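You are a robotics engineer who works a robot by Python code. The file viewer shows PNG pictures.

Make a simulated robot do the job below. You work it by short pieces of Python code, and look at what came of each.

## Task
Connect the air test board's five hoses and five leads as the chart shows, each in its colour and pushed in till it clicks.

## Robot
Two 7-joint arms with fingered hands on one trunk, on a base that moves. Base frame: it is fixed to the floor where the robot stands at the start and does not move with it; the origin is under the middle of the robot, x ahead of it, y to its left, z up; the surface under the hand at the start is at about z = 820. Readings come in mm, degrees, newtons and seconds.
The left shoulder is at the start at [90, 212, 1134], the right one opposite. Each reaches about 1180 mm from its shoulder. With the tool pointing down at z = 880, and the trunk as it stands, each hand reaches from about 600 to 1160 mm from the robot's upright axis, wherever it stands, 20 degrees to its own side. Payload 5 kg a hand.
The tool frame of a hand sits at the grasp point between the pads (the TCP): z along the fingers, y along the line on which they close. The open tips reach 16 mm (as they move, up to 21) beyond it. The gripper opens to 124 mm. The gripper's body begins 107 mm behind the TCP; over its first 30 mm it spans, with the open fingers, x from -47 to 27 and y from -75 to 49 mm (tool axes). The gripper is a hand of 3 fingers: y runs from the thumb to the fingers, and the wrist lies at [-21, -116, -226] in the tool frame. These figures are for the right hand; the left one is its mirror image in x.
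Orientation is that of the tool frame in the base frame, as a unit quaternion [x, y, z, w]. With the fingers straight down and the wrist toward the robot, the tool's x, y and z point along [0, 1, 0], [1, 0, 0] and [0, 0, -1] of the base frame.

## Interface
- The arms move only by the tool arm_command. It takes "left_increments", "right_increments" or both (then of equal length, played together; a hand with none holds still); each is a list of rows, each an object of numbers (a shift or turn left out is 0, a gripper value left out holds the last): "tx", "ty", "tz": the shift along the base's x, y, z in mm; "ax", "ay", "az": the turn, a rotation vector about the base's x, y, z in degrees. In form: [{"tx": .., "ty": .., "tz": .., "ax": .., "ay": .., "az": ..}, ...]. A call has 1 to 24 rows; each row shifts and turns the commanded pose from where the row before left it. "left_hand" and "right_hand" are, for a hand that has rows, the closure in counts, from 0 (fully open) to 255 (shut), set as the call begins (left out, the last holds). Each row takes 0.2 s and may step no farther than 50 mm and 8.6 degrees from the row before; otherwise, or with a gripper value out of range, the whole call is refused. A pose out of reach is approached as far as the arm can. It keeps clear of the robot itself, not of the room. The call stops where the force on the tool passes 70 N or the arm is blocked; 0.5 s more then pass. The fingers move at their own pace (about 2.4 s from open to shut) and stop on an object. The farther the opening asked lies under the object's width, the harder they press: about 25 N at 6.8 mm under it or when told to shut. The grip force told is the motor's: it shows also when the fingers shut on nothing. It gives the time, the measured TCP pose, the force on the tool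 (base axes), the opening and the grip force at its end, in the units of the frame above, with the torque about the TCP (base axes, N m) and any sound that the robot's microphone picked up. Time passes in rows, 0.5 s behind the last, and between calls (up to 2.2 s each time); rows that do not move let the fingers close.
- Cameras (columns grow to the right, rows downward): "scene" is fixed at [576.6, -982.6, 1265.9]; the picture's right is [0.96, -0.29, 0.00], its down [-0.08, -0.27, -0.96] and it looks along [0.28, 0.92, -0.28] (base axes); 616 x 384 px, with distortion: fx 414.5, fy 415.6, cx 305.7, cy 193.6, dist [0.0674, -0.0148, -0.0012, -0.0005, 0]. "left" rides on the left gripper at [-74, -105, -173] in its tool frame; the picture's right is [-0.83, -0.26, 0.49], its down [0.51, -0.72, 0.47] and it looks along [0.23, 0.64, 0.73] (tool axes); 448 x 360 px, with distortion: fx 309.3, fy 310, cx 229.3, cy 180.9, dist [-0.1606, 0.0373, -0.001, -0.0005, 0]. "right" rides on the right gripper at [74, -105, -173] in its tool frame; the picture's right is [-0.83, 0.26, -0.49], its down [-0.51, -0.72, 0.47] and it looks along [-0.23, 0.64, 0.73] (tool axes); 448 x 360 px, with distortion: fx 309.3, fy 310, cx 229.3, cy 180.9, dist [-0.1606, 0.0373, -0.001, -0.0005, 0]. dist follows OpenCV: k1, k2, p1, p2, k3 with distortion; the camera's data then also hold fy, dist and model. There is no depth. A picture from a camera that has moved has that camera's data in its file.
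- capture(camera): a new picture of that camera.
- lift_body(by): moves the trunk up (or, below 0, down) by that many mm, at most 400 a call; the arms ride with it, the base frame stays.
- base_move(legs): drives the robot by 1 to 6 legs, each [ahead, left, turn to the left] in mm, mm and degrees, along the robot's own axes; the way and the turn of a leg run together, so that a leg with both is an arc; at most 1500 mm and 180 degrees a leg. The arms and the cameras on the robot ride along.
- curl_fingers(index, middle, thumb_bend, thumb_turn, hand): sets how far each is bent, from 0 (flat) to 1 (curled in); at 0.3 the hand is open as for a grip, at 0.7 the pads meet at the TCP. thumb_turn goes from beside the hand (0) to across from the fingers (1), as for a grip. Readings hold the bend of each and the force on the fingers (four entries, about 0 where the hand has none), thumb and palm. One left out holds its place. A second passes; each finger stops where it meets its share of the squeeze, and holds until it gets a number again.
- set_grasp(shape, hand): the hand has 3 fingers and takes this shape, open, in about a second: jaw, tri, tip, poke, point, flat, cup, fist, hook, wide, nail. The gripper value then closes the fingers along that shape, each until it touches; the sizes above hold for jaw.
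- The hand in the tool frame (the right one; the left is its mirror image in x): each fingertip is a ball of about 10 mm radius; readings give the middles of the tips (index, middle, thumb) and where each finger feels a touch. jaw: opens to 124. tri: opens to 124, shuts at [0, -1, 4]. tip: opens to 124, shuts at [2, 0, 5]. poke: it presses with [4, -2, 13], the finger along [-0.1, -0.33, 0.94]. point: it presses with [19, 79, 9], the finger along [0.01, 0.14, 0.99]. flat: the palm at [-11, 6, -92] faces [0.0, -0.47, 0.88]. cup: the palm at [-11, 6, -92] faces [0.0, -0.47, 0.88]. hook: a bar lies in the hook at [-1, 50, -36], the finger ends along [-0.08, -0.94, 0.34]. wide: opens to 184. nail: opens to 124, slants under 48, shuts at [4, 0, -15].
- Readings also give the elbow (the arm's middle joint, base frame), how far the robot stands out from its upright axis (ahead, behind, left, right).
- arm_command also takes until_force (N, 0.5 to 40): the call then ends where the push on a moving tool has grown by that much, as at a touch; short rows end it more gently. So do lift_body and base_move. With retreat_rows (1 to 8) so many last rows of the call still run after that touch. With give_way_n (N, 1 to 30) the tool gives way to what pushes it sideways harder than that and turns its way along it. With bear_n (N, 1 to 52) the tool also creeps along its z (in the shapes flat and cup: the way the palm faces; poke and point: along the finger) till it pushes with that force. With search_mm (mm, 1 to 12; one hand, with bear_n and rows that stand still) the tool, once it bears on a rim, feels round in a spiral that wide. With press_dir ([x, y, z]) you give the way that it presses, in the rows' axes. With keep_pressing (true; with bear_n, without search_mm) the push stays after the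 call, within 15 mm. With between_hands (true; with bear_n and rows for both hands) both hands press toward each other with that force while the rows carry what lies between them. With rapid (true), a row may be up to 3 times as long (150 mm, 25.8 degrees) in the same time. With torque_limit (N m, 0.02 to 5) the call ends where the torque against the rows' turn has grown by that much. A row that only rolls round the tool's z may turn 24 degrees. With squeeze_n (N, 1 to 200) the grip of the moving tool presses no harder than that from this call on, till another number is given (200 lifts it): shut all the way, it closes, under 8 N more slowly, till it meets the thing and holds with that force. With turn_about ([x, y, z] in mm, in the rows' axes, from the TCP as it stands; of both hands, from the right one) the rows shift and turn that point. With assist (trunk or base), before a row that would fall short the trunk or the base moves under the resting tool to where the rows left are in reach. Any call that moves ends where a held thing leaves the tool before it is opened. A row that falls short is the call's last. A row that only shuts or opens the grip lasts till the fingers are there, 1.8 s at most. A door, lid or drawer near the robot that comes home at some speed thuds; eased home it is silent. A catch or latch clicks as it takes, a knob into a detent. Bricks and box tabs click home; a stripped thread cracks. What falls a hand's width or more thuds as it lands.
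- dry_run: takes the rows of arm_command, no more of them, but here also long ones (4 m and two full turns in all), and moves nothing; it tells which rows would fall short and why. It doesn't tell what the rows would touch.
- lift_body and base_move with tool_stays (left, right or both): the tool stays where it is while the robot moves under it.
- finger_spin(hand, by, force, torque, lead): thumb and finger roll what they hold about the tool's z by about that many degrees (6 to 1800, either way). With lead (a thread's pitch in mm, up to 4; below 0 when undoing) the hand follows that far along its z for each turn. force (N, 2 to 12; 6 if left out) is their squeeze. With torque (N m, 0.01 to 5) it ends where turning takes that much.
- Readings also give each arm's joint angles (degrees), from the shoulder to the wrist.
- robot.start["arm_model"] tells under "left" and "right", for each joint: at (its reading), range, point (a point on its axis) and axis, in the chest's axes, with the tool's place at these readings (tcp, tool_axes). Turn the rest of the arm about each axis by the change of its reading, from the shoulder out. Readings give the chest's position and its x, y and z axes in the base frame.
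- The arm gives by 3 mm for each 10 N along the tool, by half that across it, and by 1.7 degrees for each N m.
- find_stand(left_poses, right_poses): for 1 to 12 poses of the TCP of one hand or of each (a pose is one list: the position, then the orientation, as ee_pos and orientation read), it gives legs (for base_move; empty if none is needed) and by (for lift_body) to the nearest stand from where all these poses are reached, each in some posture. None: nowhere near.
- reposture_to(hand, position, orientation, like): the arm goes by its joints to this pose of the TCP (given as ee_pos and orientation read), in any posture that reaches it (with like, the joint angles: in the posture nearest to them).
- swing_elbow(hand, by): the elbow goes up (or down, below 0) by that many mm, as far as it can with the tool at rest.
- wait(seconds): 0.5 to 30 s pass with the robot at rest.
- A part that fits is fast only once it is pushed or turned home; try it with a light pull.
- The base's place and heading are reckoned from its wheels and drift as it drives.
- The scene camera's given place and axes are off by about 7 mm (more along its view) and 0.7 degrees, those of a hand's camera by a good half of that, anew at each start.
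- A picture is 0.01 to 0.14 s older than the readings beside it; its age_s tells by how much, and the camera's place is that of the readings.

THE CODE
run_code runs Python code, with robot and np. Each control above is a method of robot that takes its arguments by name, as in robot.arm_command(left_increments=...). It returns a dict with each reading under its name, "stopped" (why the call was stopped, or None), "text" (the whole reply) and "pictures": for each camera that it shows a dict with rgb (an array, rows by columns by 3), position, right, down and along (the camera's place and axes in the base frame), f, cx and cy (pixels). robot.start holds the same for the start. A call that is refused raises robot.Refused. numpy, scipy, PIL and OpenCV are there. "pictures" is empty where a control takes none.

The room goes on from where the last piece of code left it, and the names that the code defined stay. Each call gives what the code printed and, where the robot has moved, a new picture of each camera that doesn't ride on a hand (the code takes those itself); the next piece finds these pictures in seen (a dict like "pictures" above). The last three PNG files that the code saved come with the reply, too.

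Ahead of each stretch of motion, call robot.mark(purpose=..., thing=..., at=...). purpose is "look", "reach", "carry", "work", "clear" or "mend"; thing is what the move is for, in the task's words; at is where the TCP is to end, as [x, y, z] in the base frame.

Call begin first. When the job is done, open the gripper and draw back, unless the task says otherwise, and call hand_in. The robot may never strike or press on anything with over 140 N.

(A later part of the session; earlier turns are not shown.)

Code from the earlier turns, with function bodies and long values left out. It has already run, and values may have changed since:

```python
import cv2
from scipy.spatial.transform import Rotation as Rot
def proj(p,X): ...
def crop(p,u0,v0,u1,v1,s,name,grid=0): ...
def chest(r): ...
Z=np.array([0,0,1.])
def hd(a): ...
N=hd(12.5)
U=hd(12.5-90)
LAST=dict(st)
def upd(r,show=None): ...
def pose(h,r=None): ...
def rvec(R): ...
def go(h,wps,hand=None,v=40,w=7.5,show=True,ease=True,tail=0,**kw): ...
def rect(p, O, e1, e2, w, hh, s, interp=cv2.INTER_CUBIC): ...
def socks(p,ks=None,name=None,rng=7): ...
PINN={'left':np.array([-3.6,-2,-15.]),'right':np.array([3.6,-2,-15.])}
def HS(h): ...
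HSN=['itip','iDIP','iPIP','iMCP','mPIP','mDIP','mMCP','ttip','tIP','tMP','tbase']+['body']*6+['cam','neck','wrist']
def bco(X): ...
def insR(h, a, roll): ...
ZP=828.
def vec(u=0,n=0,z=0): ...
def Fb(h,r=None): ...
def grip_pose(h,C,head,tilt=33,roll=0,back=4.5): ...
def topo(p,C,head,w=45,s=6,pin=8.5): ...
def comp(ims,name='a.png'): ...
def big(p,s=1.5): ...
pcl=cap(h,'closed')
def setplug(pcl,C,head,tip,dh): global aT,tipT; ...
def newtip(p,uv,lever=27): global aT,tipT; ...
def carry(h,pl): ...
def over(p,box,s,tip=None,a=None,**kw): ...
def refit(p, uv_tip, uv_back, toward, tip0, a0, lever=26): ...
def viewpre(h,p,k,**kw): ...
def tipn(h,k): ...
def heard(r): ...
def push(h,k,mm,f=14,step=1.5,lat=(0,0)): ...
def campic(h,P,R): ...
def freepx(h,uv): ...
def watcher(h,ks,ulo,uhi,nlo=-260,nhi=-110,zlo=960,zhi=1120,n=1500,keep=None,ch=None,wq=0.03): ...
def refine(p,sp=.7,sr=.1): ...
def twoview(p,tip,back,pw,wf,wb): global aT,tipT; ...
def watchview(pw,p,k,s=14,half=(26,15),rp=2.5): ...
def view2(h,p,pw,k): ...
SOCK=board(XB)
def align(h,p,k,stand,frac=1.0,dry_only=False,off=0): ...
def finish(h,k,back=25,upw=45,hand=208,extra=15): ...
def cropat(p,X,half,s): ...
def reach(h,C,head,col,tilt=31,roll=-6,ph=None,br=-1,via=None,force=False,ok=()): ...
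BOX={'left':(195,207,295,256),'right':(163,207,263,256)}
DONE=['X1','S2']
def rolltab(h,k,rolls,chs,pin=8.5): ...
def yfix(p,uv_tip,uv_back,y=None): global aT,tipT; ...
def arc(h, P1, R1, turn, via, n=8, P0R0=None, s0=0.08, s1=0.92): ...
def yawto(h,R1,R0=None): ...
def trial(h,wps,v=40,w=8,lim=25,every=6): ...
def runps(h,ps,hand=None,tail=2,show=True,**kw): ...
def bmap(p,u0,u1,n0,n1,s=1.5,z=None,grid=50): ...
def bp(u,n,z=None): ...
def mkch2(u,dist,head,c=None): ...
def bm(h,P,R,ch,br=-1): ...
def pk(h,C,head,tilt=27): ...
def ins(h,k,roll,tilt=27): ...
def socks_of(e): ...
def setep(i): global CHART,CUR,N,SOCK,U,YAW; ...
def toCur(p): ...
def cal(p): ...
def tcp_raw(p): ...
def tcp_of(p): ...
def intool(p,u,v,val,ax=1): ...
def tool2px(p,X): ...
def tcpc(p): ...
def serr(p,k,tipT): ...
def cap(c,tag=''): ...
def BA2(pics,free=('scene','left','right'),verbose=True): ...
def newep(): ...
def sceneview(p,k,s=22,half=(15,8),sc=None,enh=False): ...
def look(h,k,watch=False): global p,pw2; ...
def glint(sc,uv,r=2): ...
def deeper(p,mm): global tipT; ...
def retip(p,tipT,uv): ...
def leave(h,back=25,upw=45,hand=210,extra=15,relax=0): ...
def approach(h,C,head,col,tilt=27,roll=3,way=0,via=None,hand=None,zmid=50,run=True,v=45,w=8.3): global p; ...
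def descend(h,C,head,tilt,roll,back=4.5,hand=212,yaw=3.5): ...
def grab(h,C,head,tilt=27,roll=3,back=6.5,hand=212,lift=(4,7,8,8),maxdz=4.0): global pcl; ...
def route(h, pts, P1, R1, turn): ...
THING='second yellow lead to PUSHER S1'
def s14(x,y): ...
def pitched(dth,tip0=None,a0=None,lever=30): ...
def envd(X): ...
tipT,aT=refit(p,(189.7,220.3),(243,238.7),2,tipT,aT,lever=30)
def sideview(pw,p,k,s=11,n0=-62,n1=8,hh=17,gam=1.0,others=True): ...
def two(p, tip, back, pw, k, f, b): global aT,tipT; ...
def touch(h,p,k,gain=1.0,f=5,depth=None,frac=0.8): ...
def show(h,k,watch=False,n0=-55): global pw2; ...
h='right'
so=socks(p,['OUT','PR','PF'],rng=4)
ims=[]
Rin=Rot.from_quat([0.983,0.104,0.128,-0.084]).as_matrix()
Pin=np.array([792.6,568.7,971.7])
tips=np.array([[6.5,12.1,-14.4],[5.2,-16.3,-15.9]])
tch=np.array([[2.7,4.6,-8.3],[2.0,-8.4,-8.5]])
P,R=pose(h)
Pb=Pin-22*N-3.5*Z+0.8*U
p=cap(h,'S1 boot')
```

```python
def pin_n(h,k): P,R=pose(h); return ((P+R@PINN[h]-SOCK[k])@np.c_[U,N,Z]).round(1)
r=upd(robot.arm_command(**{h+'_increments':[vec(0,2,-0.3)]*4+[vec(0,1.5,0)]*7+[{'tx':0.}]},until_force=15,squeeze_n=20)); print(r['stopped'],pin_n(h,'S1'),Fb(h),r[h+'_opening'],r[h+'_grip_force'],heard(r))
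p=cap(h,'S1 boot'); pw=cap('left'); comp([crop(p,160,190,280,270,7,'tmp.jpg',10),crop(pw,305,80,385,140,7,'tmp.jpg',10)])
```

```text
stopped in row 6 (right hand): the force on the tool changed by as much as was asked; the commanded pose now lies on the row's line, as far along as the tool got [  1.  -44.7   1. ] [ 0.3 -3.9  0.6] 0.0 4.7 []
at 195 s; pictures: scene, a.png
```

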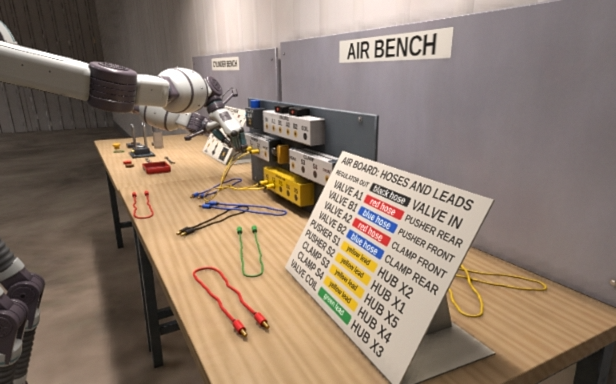

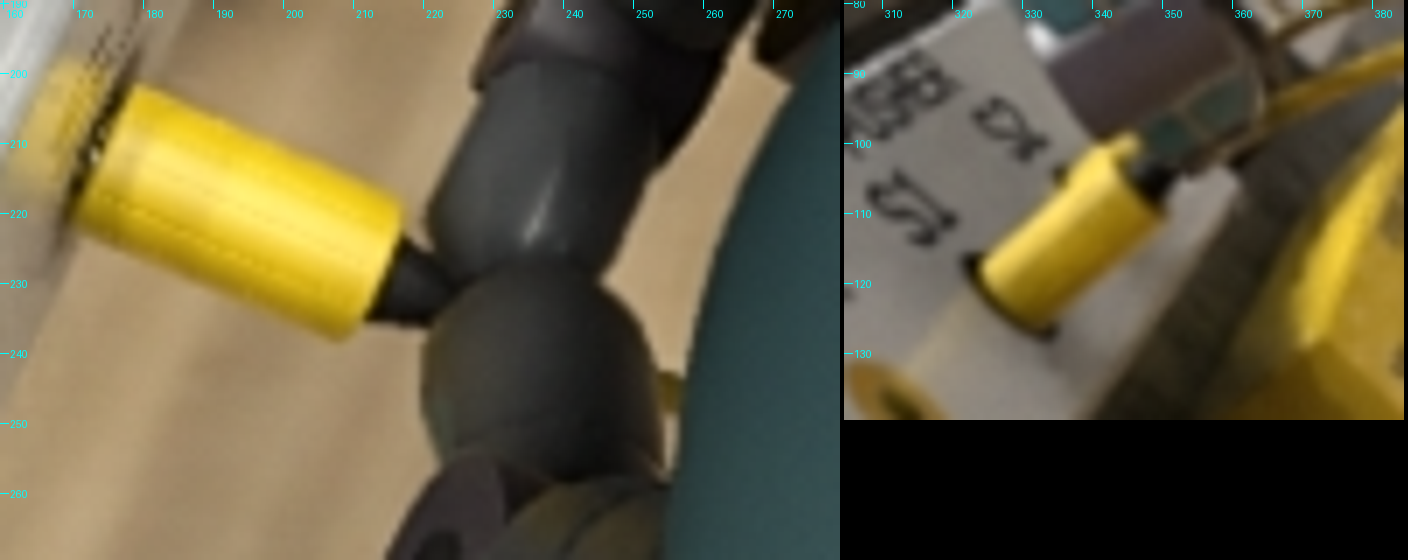

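```python
def depthview(p,ks,s=10,L=45):
    ims=[]
    for k in ks:
        O=SOCK[k]-(L-15)/2*N
        im=np.ascontiguousarray(rect(cal(p),O,N,U,(L+15)/2,16,s))
        for n in range(-int(L//10)*10,11,10):
            cv2.line(im,(int((n+L)*s),0),(int((n+L)*s),15),(0,255,255),1); cv2.putText(im,str(n),(int((n+L)*s)-10,28),0,.4,(0,255,255),1)
        cv2.drawMarker(im,(int(L*s),int(16*s)),(0,255,0),cv2.MARKER_CROSS,14,1); cv2.putText(im,k,(5,16*2*s-8),0,.6,(0,255,255),1)
        ims.append(im)
    return np.vstack(ims)
so=socks(p,['OUT','PR'],rng=4); refine(p); print(so)
comp([depthview(p,['S1','S2']),big(p,1.6)])
```

```text
{}
at 195 s; pictures: a.png
```

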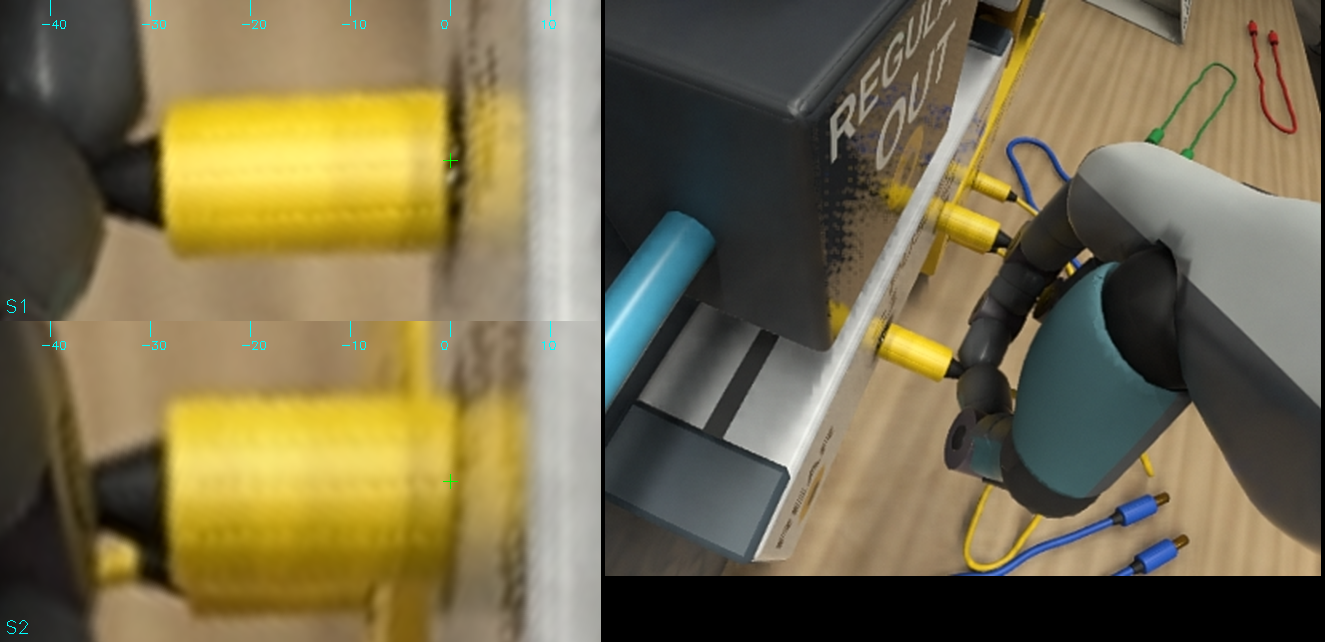

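```python
r=upd(robot.arm_command(**{h+'_increments':[vec(0,1.5,0)]*5+[{'tx':0.}]*2})); print(r['stopped'],pin_n(h,'S1'),Fb(h),r[h+'_opening'],r[h+'_grip_force'],heard(r))
p=cap(h,'S1 boot'); comp([depthview(p,['S1','S2']),big(p,1.6)])
```

```text
None [  1.7 -39.6   0.3] [  0.3 -16.4   0.8] 0.0 4.9 []
at 196 s; pictures: scene, a.png
```

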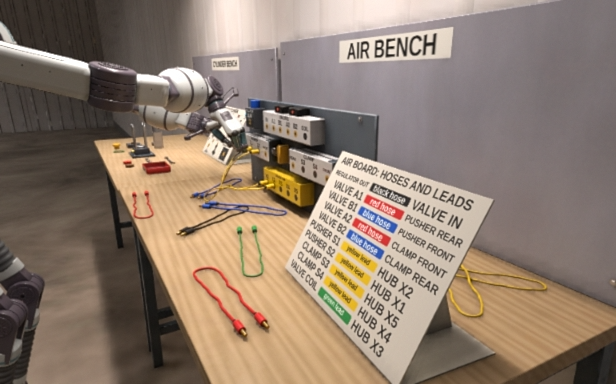

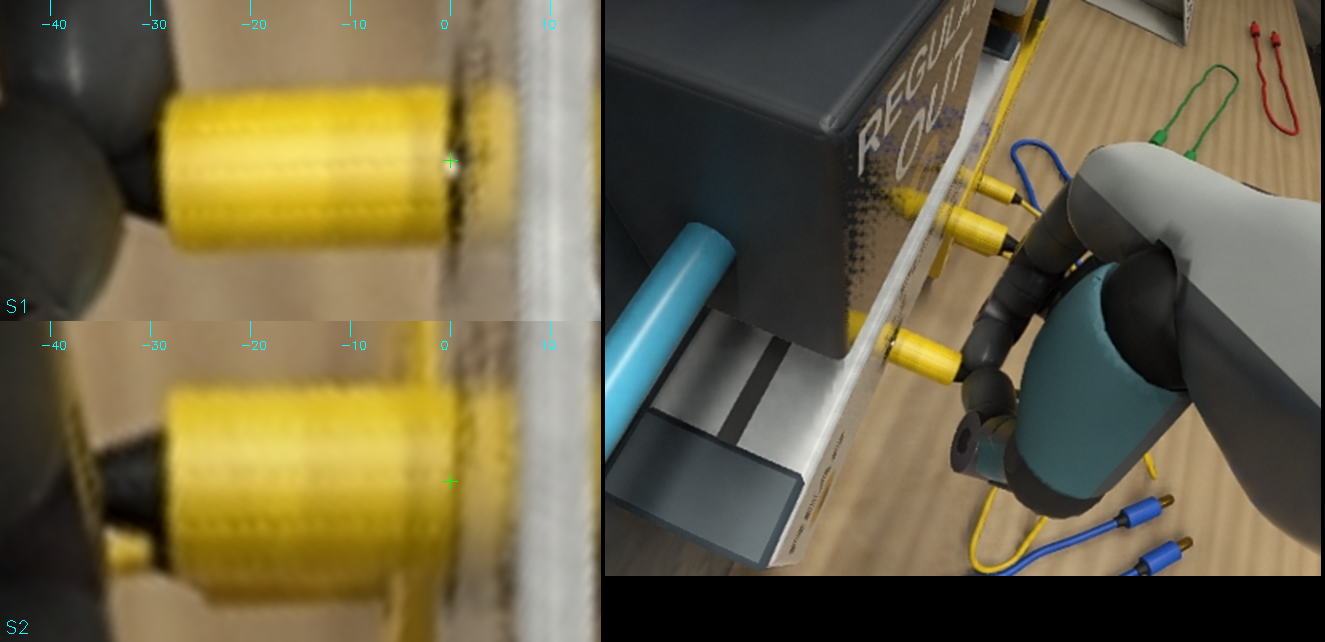

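```python
r=upd(robot.arm_command(**{h+'_increments':[vec(0,1.5,0)]*3+[{'tx':0.}]*2})); print(r['stopped'],pin_n(h,'S1'),Fb(h),r[h+'_opening'],r[h+'_grip_force'],heard(r))
p=cap(h,'S1 boot'); comp([depthview(p,['S1','S2']),big(p,1.6)])
```

```text
None [  2.9 -38.6   0.7] [  0.4 -26.1  -1.2] 0.0 12.8 []
at 198 s; pictures: scene, a.png
```

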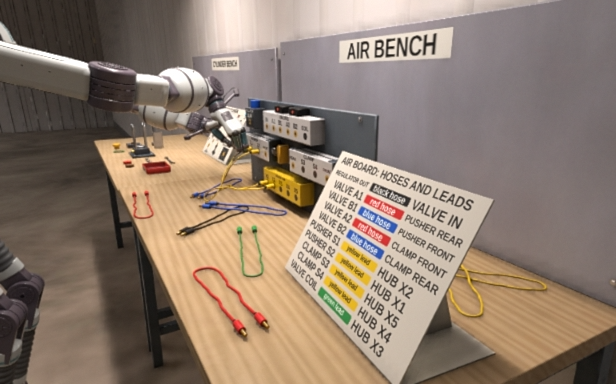

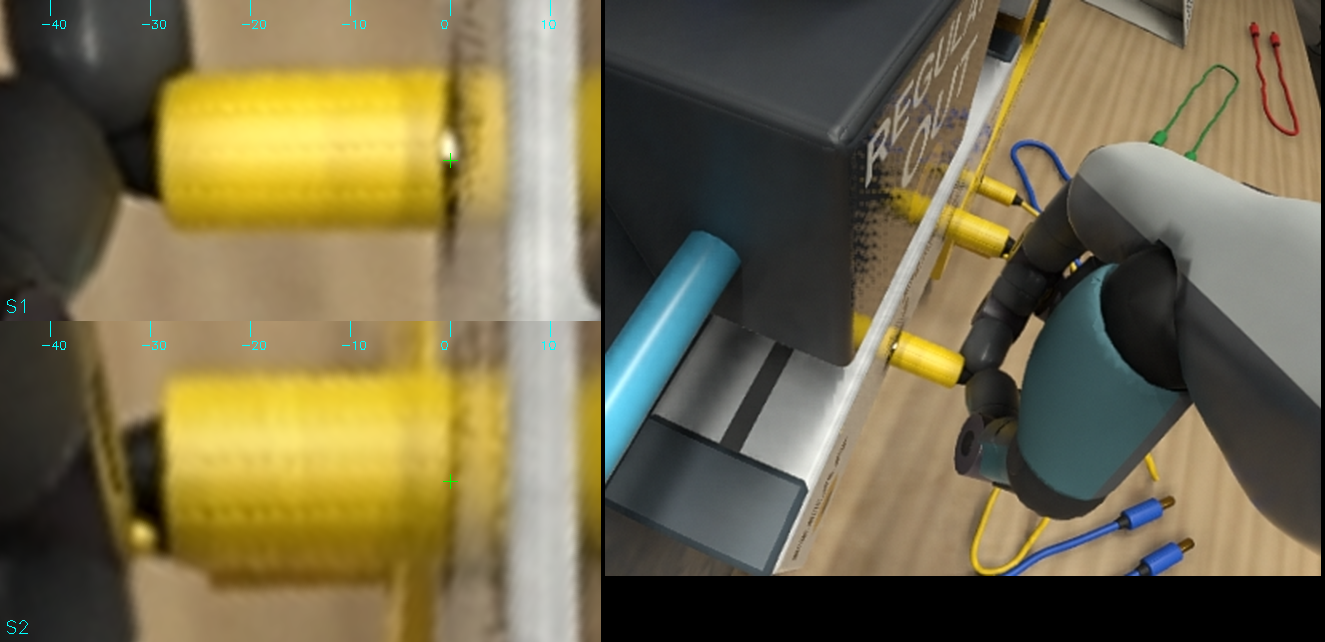

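```python
r=upd(robot.arm_command(**{h+'_increments':[vec(0,-4,0)]*3}))
r=upd(robot.arm_command(**{h+'_increments':[{'tx':0.}]*2,h+'_hand':208}))
e=pin_n(h,'S1'); print(e)
d=np.array([-0.3,-22.5,2.0])-e
r=upd(robot.arm_command(**{h+'_increments':[vec(*(d/4))]*4+[{'tx':0.}]}));print(pin_n(h,'S1'),Fb(h))
r=upd(robot.arm_command(**{h+'_increments':[{'tx':0.}]*4,h+'_hand':255},squeeze_n=25)); print(pin_n(h,'S1'),Fb(h),r[h+'_opening'],r[h+'_grip_force'],heard(r))
pa=cap(h,'S1 grip')
comp([depthview(pa,['S1','S2']),big(pa,1.6)])
```

```text
[  1.9 -42.8  -0.8]
[ -2.4 -20.7   2.1] [ 0.2 -0.6 -0.6]
[ -0.6 -22.6   3.2] [1.6 0.9 1.4] 6.4 25.0 []
at 203 s; pictures: scene, a.png
```

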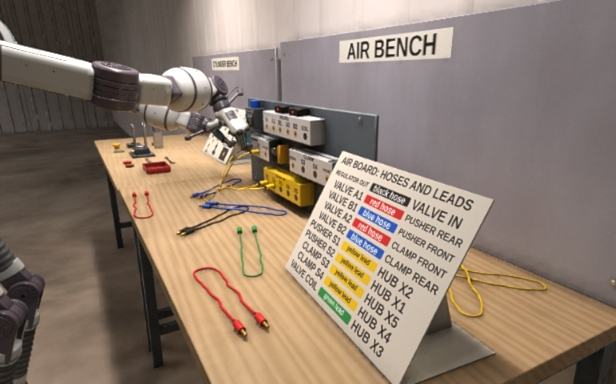

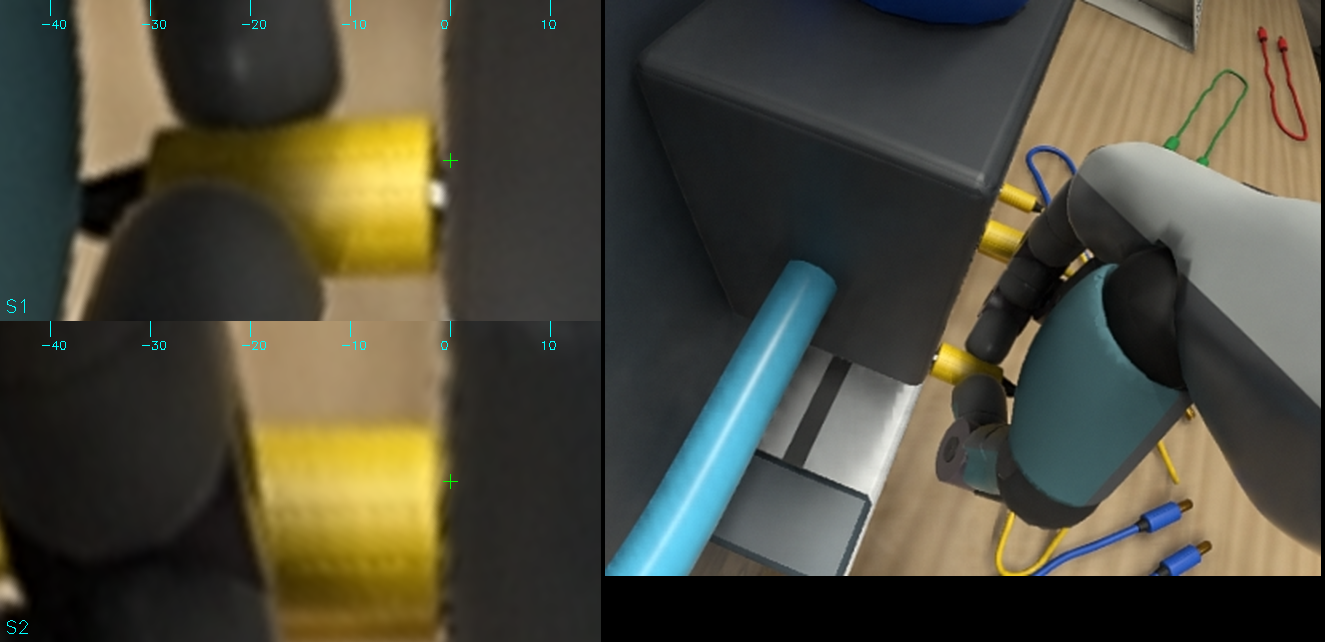

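```python
r=upd(robot.arm_command(**{h+'_increments':[vec(0,-0.8,0)]*3+[{'tx':0.}]*3})); print(pin_n(h,'S1'),Fb(h),r[h+'_opening'],r[h+'_grip_force'],heard(r), np.array(r['right_mean force'])@np.c_[U,N,Z])
pb=cap(h,'S1 pull')
comp([depthview(pb,['S1','S2']),big(pb,1.6)])
```

```text
[ -0.9 -22.    2.7] [1.5 6.1 2.1] 6.2 24.6 [] [1.18831176 5.88332518 2.11      ]
at 205 s; pictures: scene, a.png
```

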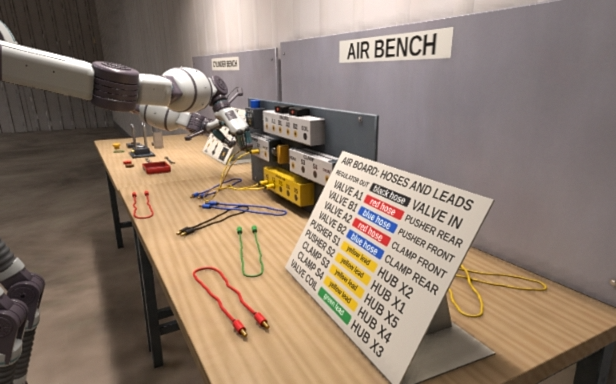

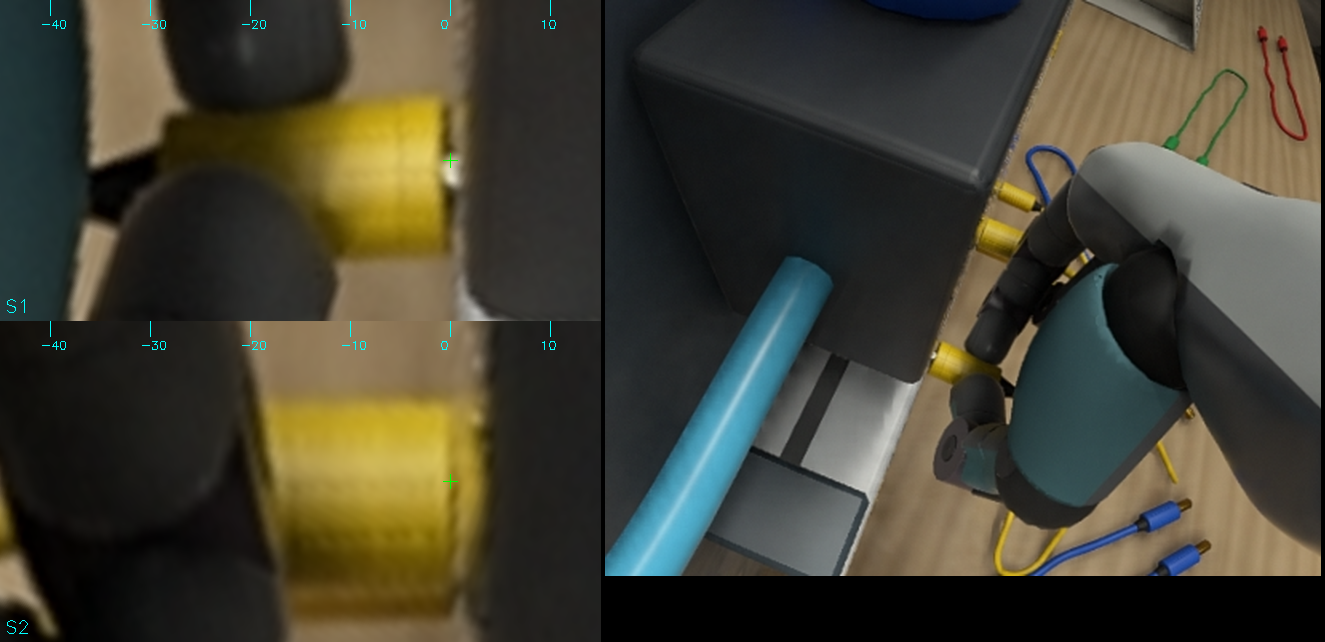

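```python
r=upd(robot.arm_command(**{h+'_increments':[vec(0,2.4,0),{'tx':0.}]}))
r=leave(h,back=40,upw=35,extra=5,hand=210)
DONE=list(dict.fromkeys(DONE)); print(DONE)
sc=cap('scene'); p=cap(h,'after S1')
comp([bmap(sc,-400,600,-480,40,s=0.9),bmap(p,-400,600,-480,40,s=0.9)])
```

```text
t 208.0 stop None P [745.9, 554.0, 1008.8] F [0.1, -0.5, -0.1] M [0.01, 0.0, -0.03] open 24.1 grip 0.0
   q [91.8, 16.2, -82.3, 78.8, 46.3, -103.8, 140.8] elb [406.7, 246.1, 1231.6] tips [[4.9, 20.9, -14.7], [-13.2, -3.6, -57.3], [2.2, -21.4, -17.6]] ff [0.0, 0.0, 0.1, 0.1, 0.0, 0.0]
    ["right joints allow a turn about the tool's z of: [40.0, -140.0]"]
['X1', 'S2', 'X2', 'S1']
at 208 s; pictures: scene, a.png
```

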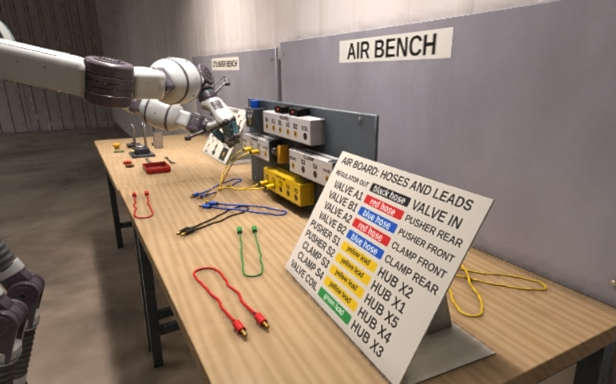

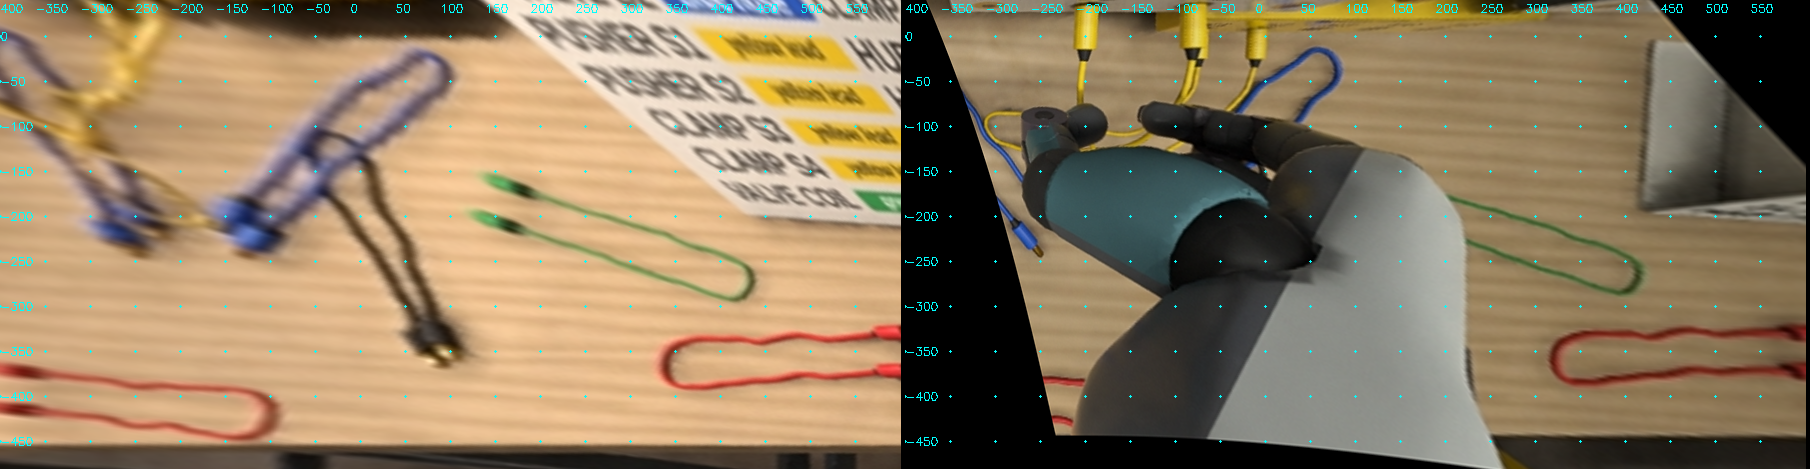

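```python
h='right'; THING='green lead to HUB X3'; PINL=8.5
C=bp(146,-203,ZP); head=85
approach(h,C,head,'g',27,3,run=False,zmid=110)
aT_old=aT.copy(); tip_old=tipT.copy()
def nominal(h,tilt=27,roll=3,back=5):
    global aT,tipT
    G,R=grip_pose(h,np.zeros(3),0,tilt,roll,back); aT=R.T@hd(0); tipT=R.T@((14+PINL)*hd(0)-G)
nominal(h); print(aT,tipT)
rolltab(h,'X3',[0,5,8,12,17],[chest(LAST)])
```

```text
0 [ 729.  538. 1010.] [  91.   19.  -82.   84.   47. -105.  142.] m 10 elb [ 402.  222. 1232.] wr [ 630.  602. 1236.]
7 [700. 246. 968.] [ 87.  60. -86. 101.  47. -56.  96.] m 43 elb [ 211.  -51. 1257.] wr [ 560.  211. 1177.]
12 [704.  99. 871.] [ 80.  63. -87.  74. 106. -29.  12.] m 58 elb [ 181.  -64. 1235.] wr [ 588.  -13. 1068.]
rows 13 min margin 10 {}
turn 72
NOT RUN
[0.89100652 0.         0.4539905 ] [26.74257445 -1.84299213  0.15409503]
X3 roll 0 {'pX2': (1, 'tIP'), 'cX2': (7, 'tIP')} 37@80 30@110 |
X3 roll 5 {'pX2': (4, 'tIP'), 'cX2': (10, 'tIP')} 38@80 33@110 |
X3 roll 8 {'pX2': (5, 'tIP'), 'cX2': (11, 'tIP')} 38@80 34@110 |
X3 roll 12 {'pX2': (8, 'tIP'), 'cX2': (13, 'tIP')} 40@70 34@100 |
X3 roll 17 {'pX2': (11, 'tIP')} 42@70 39@100 |
at 208 s; pictures: none, as the robot has not moved
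```

```python
C,head=approach(h,C,head,'g',27,3,zmid=110,hand=212)
```

```text
0 [ 729.  538. 1010.] [  91.   19.  -82.   84.   47. -105.  142.] m 10 elb [ 402.  222. 1232.] wr [ 630.  602. 1236.]
7 [700. 246. 968.] [ 87.  60. -86. 101.  47. -56.  96.] m 43 elb [ 211.  -51. 1257.] wr [ 560.  211. 1177.]
12 [704.  99. 871.] [ 80.  63. -87.  74. 106. -29.  12.] m 58 elb [ 181.  -64. 1235.] wr [ 588.  -13. 1068.]
rows 13 min margin 10 {}
turn 72
t 211.4 stop None P [705.2, 98.5, 872.1] F [0.5, 0.4, 0.4] M [0.01, 0.02, 0.03] open 20.8 grip 0.1
   q [79.5, 62.6, -85.0, 73.7, 104.9, -29.7, 12.0] elb [181.2, -63.6, 1229.1] tips [[4.5, 21.3, -13.5], [-13.2, -3.6, -57.3], [3.0, -21.5, -15.5]] ff [0.0, 0.0, 0.0, 0.0, 0.1, 0.1]
    ["right joints allow a turn about the tool's z of: [140.0, -70.0]"]
(array([705.32755031, 133.0982705 , 828.        ]), np.float64(84.60416291879328), np.float64(31.468432909038498), np.float64(16.554700209935618))
board [[ 154.  -205.9  828. ]]
at 211 s; pictures: scene, a.png
```

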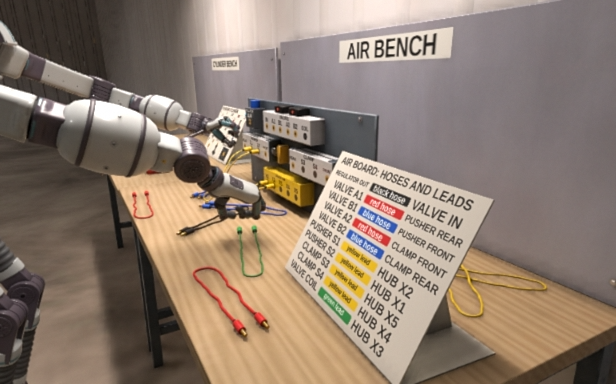

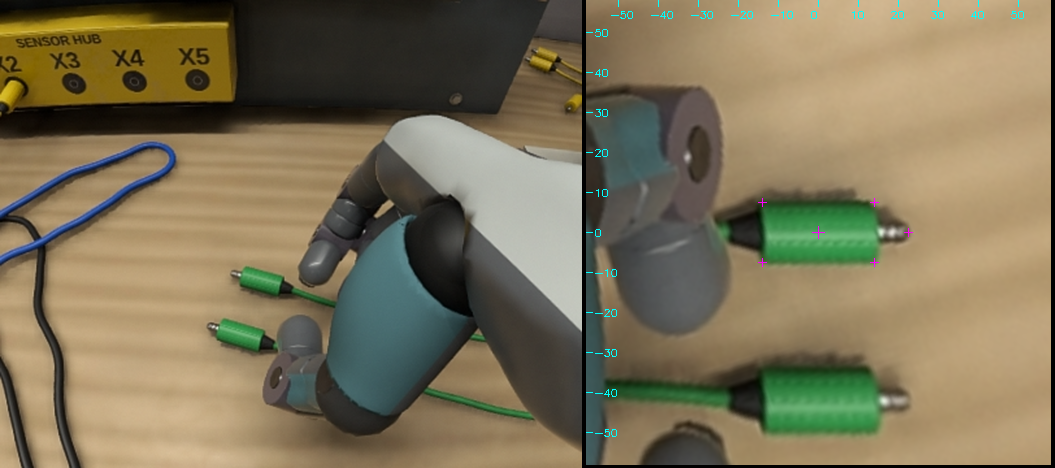

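```python
p_pre=p
p=grab(h,C,head,27,3,back=5)
```

```text
down: above aim [ 0.4 -1.6 11.6] F [0.4, -0.5, 3.8] ff [5.0, 0.0, 0.0, 0.0, 0.1, 0.0] q [78.2, 60.2, -88.5, 75.2, 94.3, -23.0, 26.0] None
too high, not closed
at 214 s; pictures: scene, a.png
```

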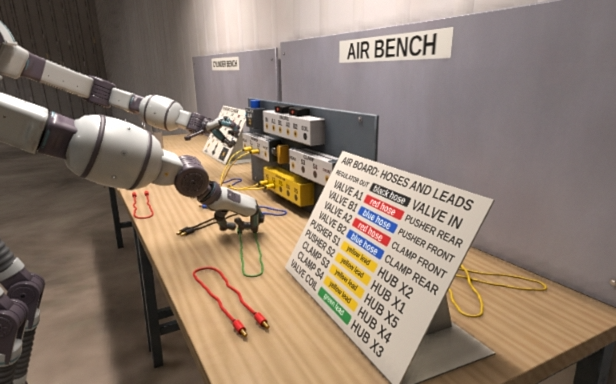

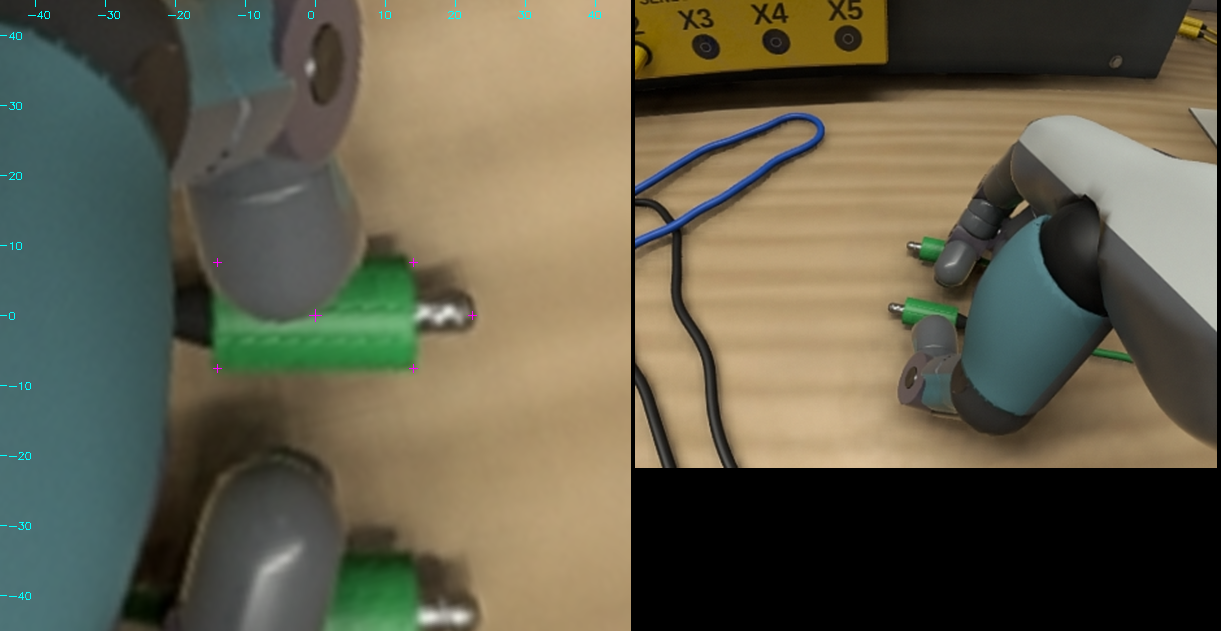

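```python
P,R=pose(h); B_=np.c_[hd(head),hd(head+90),Z]
print(LAST['right_touch'],LAST['right_fingertips'],LAST['right_bend'],LAST['right_opening'],LAST['right_moment'])
for t in LAST['right_touch']:
    if t is not None: print('touch',((P+R@np.array(t)-C)@B_).round(1))
print('tips',((P+np.array(LAST['right_fingertips'])@R.T-C)@B_).round(1))
X,r_=HS(h); 
for n_,x,rr in zip(HSN,(P+X@R.T-C)@B_,r_): print(n_,x.round(1),rr)
pw=cap('left'); sc=cap('scene')
u,v=proj(cal(sc),[C])[0].astype(int); u2,v2=proj(cal(pw),[C])[0].astype(int); print(u2,v2)
comp([crop(sc,u-40,v-35,u+40,v+15,10,'tmp.jpg',10),big(pw,1.4)])
```

```text
[[-1.8, 40.8, -14.5], None, None] [[5.6, 21.0, -14.7], [-13.2, -3.6, -57.3], [3.4, -21.3, -15.7]] [0.72, 0.93, 0.5, 1.0] 21.0 [-0.07, -0.17, -0.05]
touch [-13.9 -42.4   9.8]
tips [[ -6.2 -23.2  14.2]
 [-40.8   2.3  44.5]
 [ -5.9  19.2  15.9]]
itip [ -4.9 -14.2  14.2] 9.0
iDIP [ -8.6 -36.3  19.9] 10.0
iPIP [-18.3 -57.7  41.6] 11.0
iMCP [-38.6 -38.3  84.3] 15.0
mPIP [-34.  -40.8  22.4] 10.0
mDIP [-36.9  -6.2  36. ] 10.0
mMCP [-61.3 -31.3  72.6] 14.0
ttip [-6.7 13.9 15.8] 10.5
tIP [-9.9 36.8 23.4] 12.0
tMP [-28.3  49.5  56.9] 15.0
tbase [-46.4  37.2  90.1] 24.0
body [-42.9  55.8 116.9] 15.0
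body [-45.7  11.  114.9] 15.0
body [-48.8 -37.9 112.8] 15.0
body [-83.7  59.3  95.9] 15.0
body [-86.5  14.5  93.9] 15.0
body [-89.5 -34.4  91.8] 15.0
cam [-10.3  95.6 191.6] 28.0
neck [-81.6  57.3 139.7] 45.0
wrist [-118.1  113.3  195.8] 65.0
500 51
at 214 s; pictures: a.png
```

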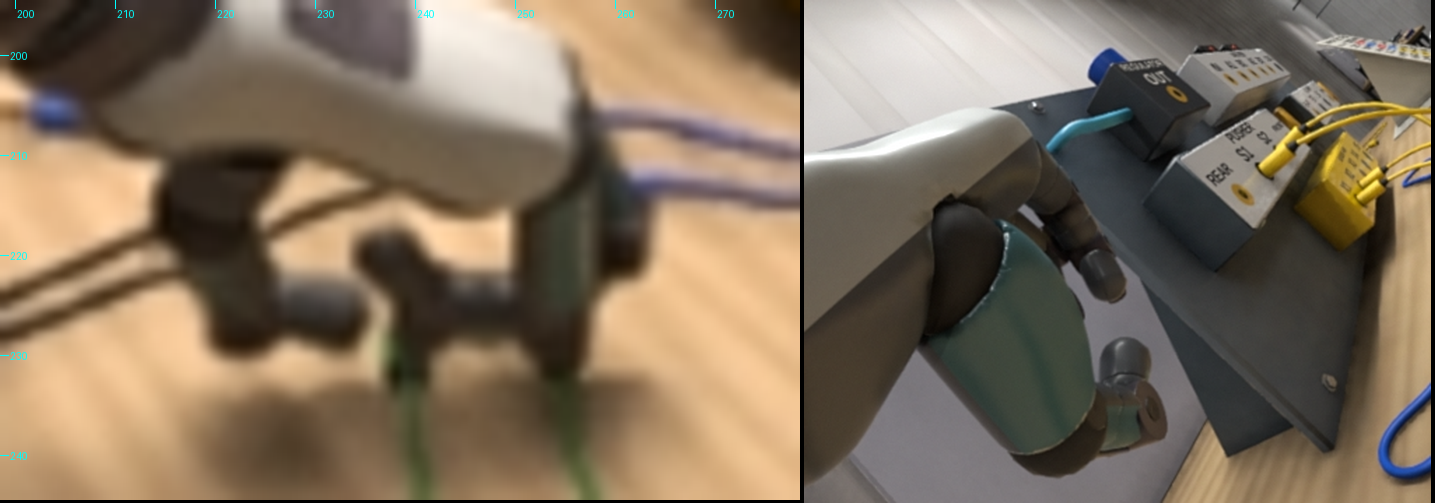

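```python
def slide_in(h,C,head,tilt,roll,back=5,hand=210,yaw=3.5,behind=25,first=None):
    sg=1 if h=='left' else -1
    G,R=grip_pose(h,C,head+sg*yaw,tilt,roll,back); d=hd(head)
    robot.mark(purpose='reach',thing=THING,at=list(map(float,G)))
    w=[(G+(first if first is not None else 26)*Z-behind*d,R),(G+2.5*Z-behind*d,R)]
    r=go(h,w,hand=hand,v=14,w=6,show=False)
    r=upd(robot.arm_command(**{h+'_increments':[dict(zip(('tx','ty','tz'),map(float,d*behind/4)))]*4}))
    r=upd(robot.arm_command(**{h+'_increments':[{'tx':0.}]*3},bear_n=5,press_dir=[0,0,-1])); print('down: above aim',((pose(h)[0]-G)@np.c_[d,hd(head+90),Z]).round(1),'F',r[h+'_force'],'ff',r[h+'_finger forces'],r['stopped'])
    return G
G=slide_in(h,C,head,27,3,first=15)
pd=cap(h,'down'); comp([topo(pd,C,head,w=55,s=6,pin=PINL),big(pd,1.3)])
```

```text
down: above aim [ 0.5 -0.3 -1.3] F [0.2, -1.2, 6.1] ff [1.4, 0.0, 0.0, 0.1, 0.1, 0.0] None
at 217 s; pictures: scene, a.png
```

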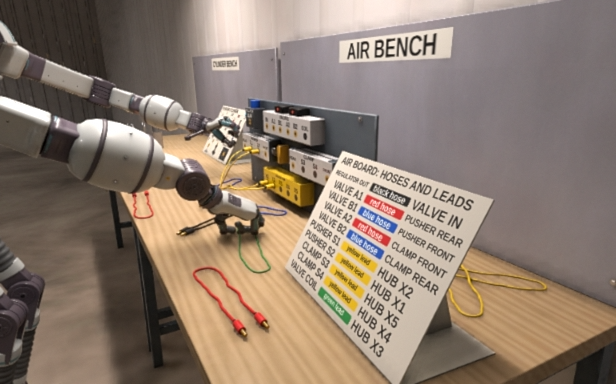

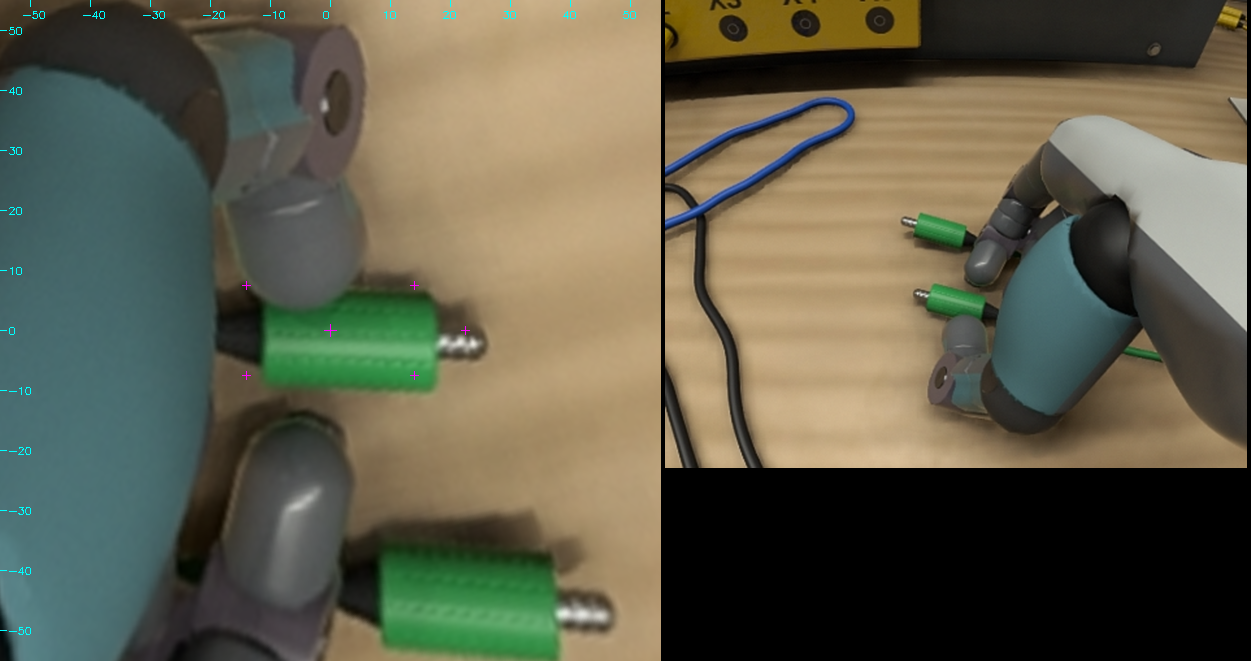

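```python
def xyz(v): return dict(zip(('tx','ty','tz'),map(float,v)))
def close_lift(h,C,head,G,shift=None,lift=(4,7,8,8)):
    global pcl
    if shift is not None:
        r=upd(robot.arm_command(**{h+'_increments':[xyz(shift/2+1.5*Z),xyz(shift/2-1.5*Z)]}))
    r=upd(robot.arm_command(**{h+'_increments':[{'tx':0.}]*5,h+'_hand':255},bear_n=6,press_dir=[0,0,-1],squeeze_n=12)); print('closed: dz',round(pose(h)[0][2]-G[2],1),'open',r[h+'_opening'],'grip',r[h+'_grip_force'])
    pcl=cap(h,'closed'); a=topo(pcl,C,head,w=35,s=7,pin=PINL)
    robot.mark(purpose='carry',thing=THING,at=list(map(float,pose(h)[0]+90*Z)))
    r=upd(robot.arm_command(**{h+'_increments':[{'tz':float(t)} for t in lift]},squeeze_n=25)); print('lifted: open',r[h+'_opening'],'grip',r[h+'_grip_force'],r['stopped'])
    p=cap(h,'lifted'); comp([a,np.vstack([crop(pcl,*BOX[h],5,'tmp.jpg',10),crop(p,*BOX[h],5,'tmp.jpg',10)])]); return p
sh=3.3*hd(head)-1.3*hd(head+90); C=C+3.3*hd(head)-1.8*hd(head+90); head=head-1
p=close_lift(h,C,head,G,sh)
```

```text
closed: dz -0.5 open 8.5 grip 11.9
lifted: open 4.9 grip 12.8 None
at 221 s; pictures: scene, a.png
```

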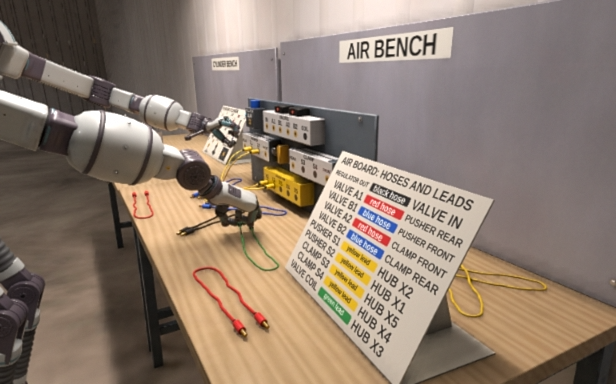

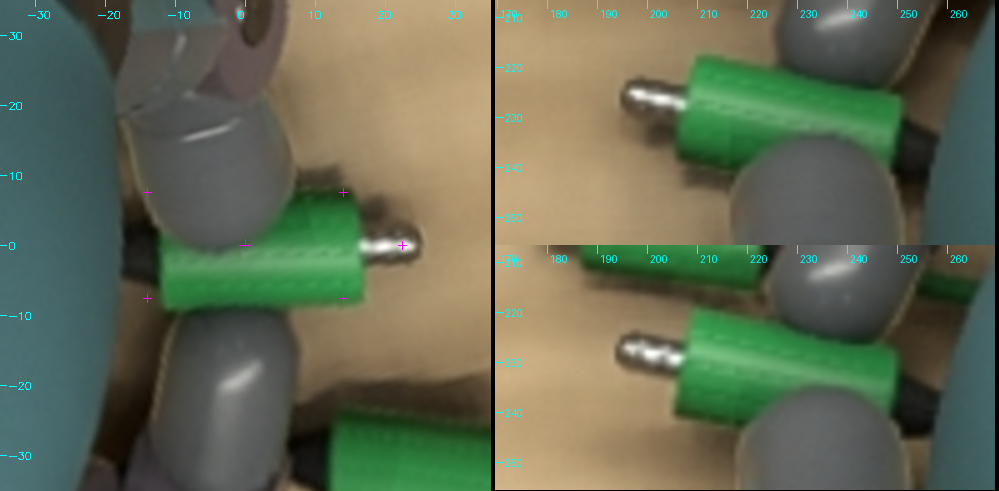

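```python
setplug(pcl,C,head,(25.2,0.2),2); newtip(p,(193.8,227.3)); deeper(p,1.5); print(tipT.round(1),aT.round(3))
k='X3'; R=insR(h,aT,10); P=SOCK[k]-14*N-R@tipT; t=yawto(h,R); print('turn',t,bco(P+R@PINN[h]))
ps,qs,wv=trial(h,route(h,[(85,-182,885,0.12),(25,-135,905,0.6),(3,-80,900,0.97)],P,R,t),v=28,w=7,every=4,lim=20)
```

```text
tipT [28.6 -3.1  1.1] aT [ 0.888 -0.074  0.455] px [[194.8 224.9]]
[28.1 -3.9  3.2] [ 0.868 -0.13   0.48 ]
turn -76.00517878551973 [[ -1.31862898 -44.22009022 887.39668556]]
0 [707. 149. 844.] [ 80.  60. -88.  78.  88. -25.  34.] m 59 elb [ 192.  -54. 1221.] wr [ 585.   46. 1043.]
4 [724. 237. 880.] [ 82.  57. -87.  90.  46. -40.  92.] m 54 elb [ 218.  -37. 1221.] wr [ 580.  177. 1081.]
8 [750. 278. 890.] [ 80.  48. -83.  91.  34. -64. 123.] m 49 elb [ 264.   10. 1193.] wr [ 598.  283. 1094.]
12 [797. 309. 885.] [ 80.  35. -80.  79.  33. -82. 143.] m 29 elb [ 326.   97. 1168.] wr [ 663.  374. 1092.]
14 [832. 322. 872.] [ 81.  30. -80.  70.  33. -80. 142.] m 30 elb [ 347.  138. 1163.] wr [ 701.  391. 1079.]
rows 15 min margin 29 {('cX2', 'tIP'): (11, 14), ('pX2', 'tIP'): (11, 14)}
at 221 s; pictures: none, as the robot has not moved
```

```python
robot.mark(purpose='carry',thing=THING,at=list(map(float,P+22*N)))
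r=runps(h,ps,tail=2); look(h,k,False)
```

```text
t 225.4 stop None P [830.8, 321.8, 872.0] F [-0.3, 0.8, -1.3] M [-0.03, 0.04, -0.02] open 4.8 grip 11.0
   q [80.0, 29.7, -78.0, 70.1, 32.6, -80.8, 141.5] elb [346.8, 138.7, 1159.0] tips [[7.0, 11.7, -14.4], [-13.3, -3.1, -71.8], [-2.0, -15.9, -16.1]] ff [12.6, 0.1, 0.1, 0.0, 12.1, 0.1]
    ["right joints allow a turn about the tool's z of: [70.0, -360.0]"]
socks ['X3', 'X4', 'X5'] [-0.6 -1.   0.2 -0.   0.  -0. ]
err u,n,z [  0.4 -15.3   0.7] axis [-0.  1. -0.] tip px [[193.8 227.3]]
at 225 s; pictures: scene, a.png
```

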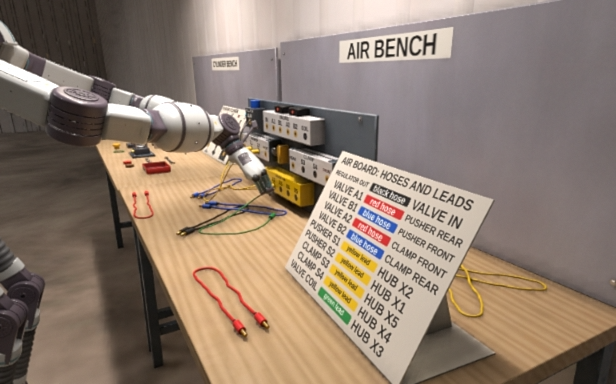

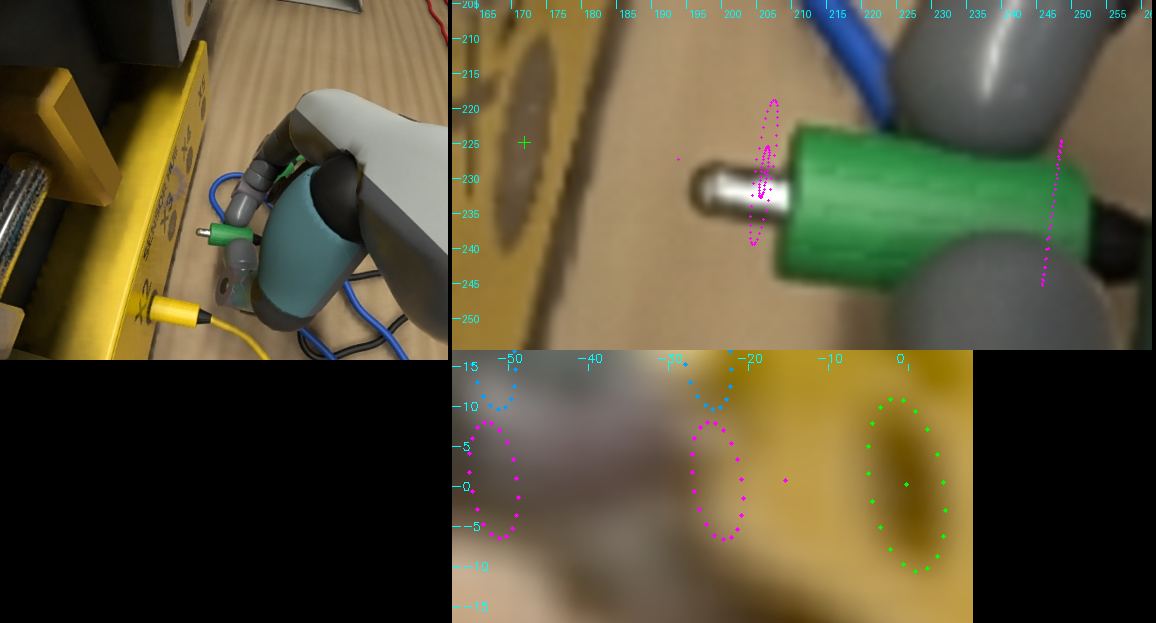

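```python
newtip(p,(195.3,231.3)); print(tipT.round(1),aT.round(3),serr(p,k,tipT).round(1))
pw2=cap('left','w'); so=socks(pw2,['PR','OUT','IN','PF','A1','X4','X5'],rng=4); refine(pw2,1.5,.15); print(list(so),pw2['dd'].round(1))
u,v=proj(cal(pw2),[SOCK[k]])[0].astype(int); print(u,v)
sc=cap('scene'); u2,v2=proj(cal(sc),[SOCK[k]])[0].astype(int)
comp([crop(pw2,u-25,v-35,min(448,u+45),v+25,11,'tmp.jpg',10),crop(sc,u2-35,v2-25,u2+20,v2+20,13,'tmp.jpg',10)])
```

```text
[25.9 -5.7  3.7] [ 0.829 -0.204  0.521] [ -1.8 -16.7  -0.4]
['PR', 'OUT', 'X4', 'X5'] [-0.5 -0.9  0.5 -0.1  0.   0. ]
400 124
at 225 s; pictures: a.png
```

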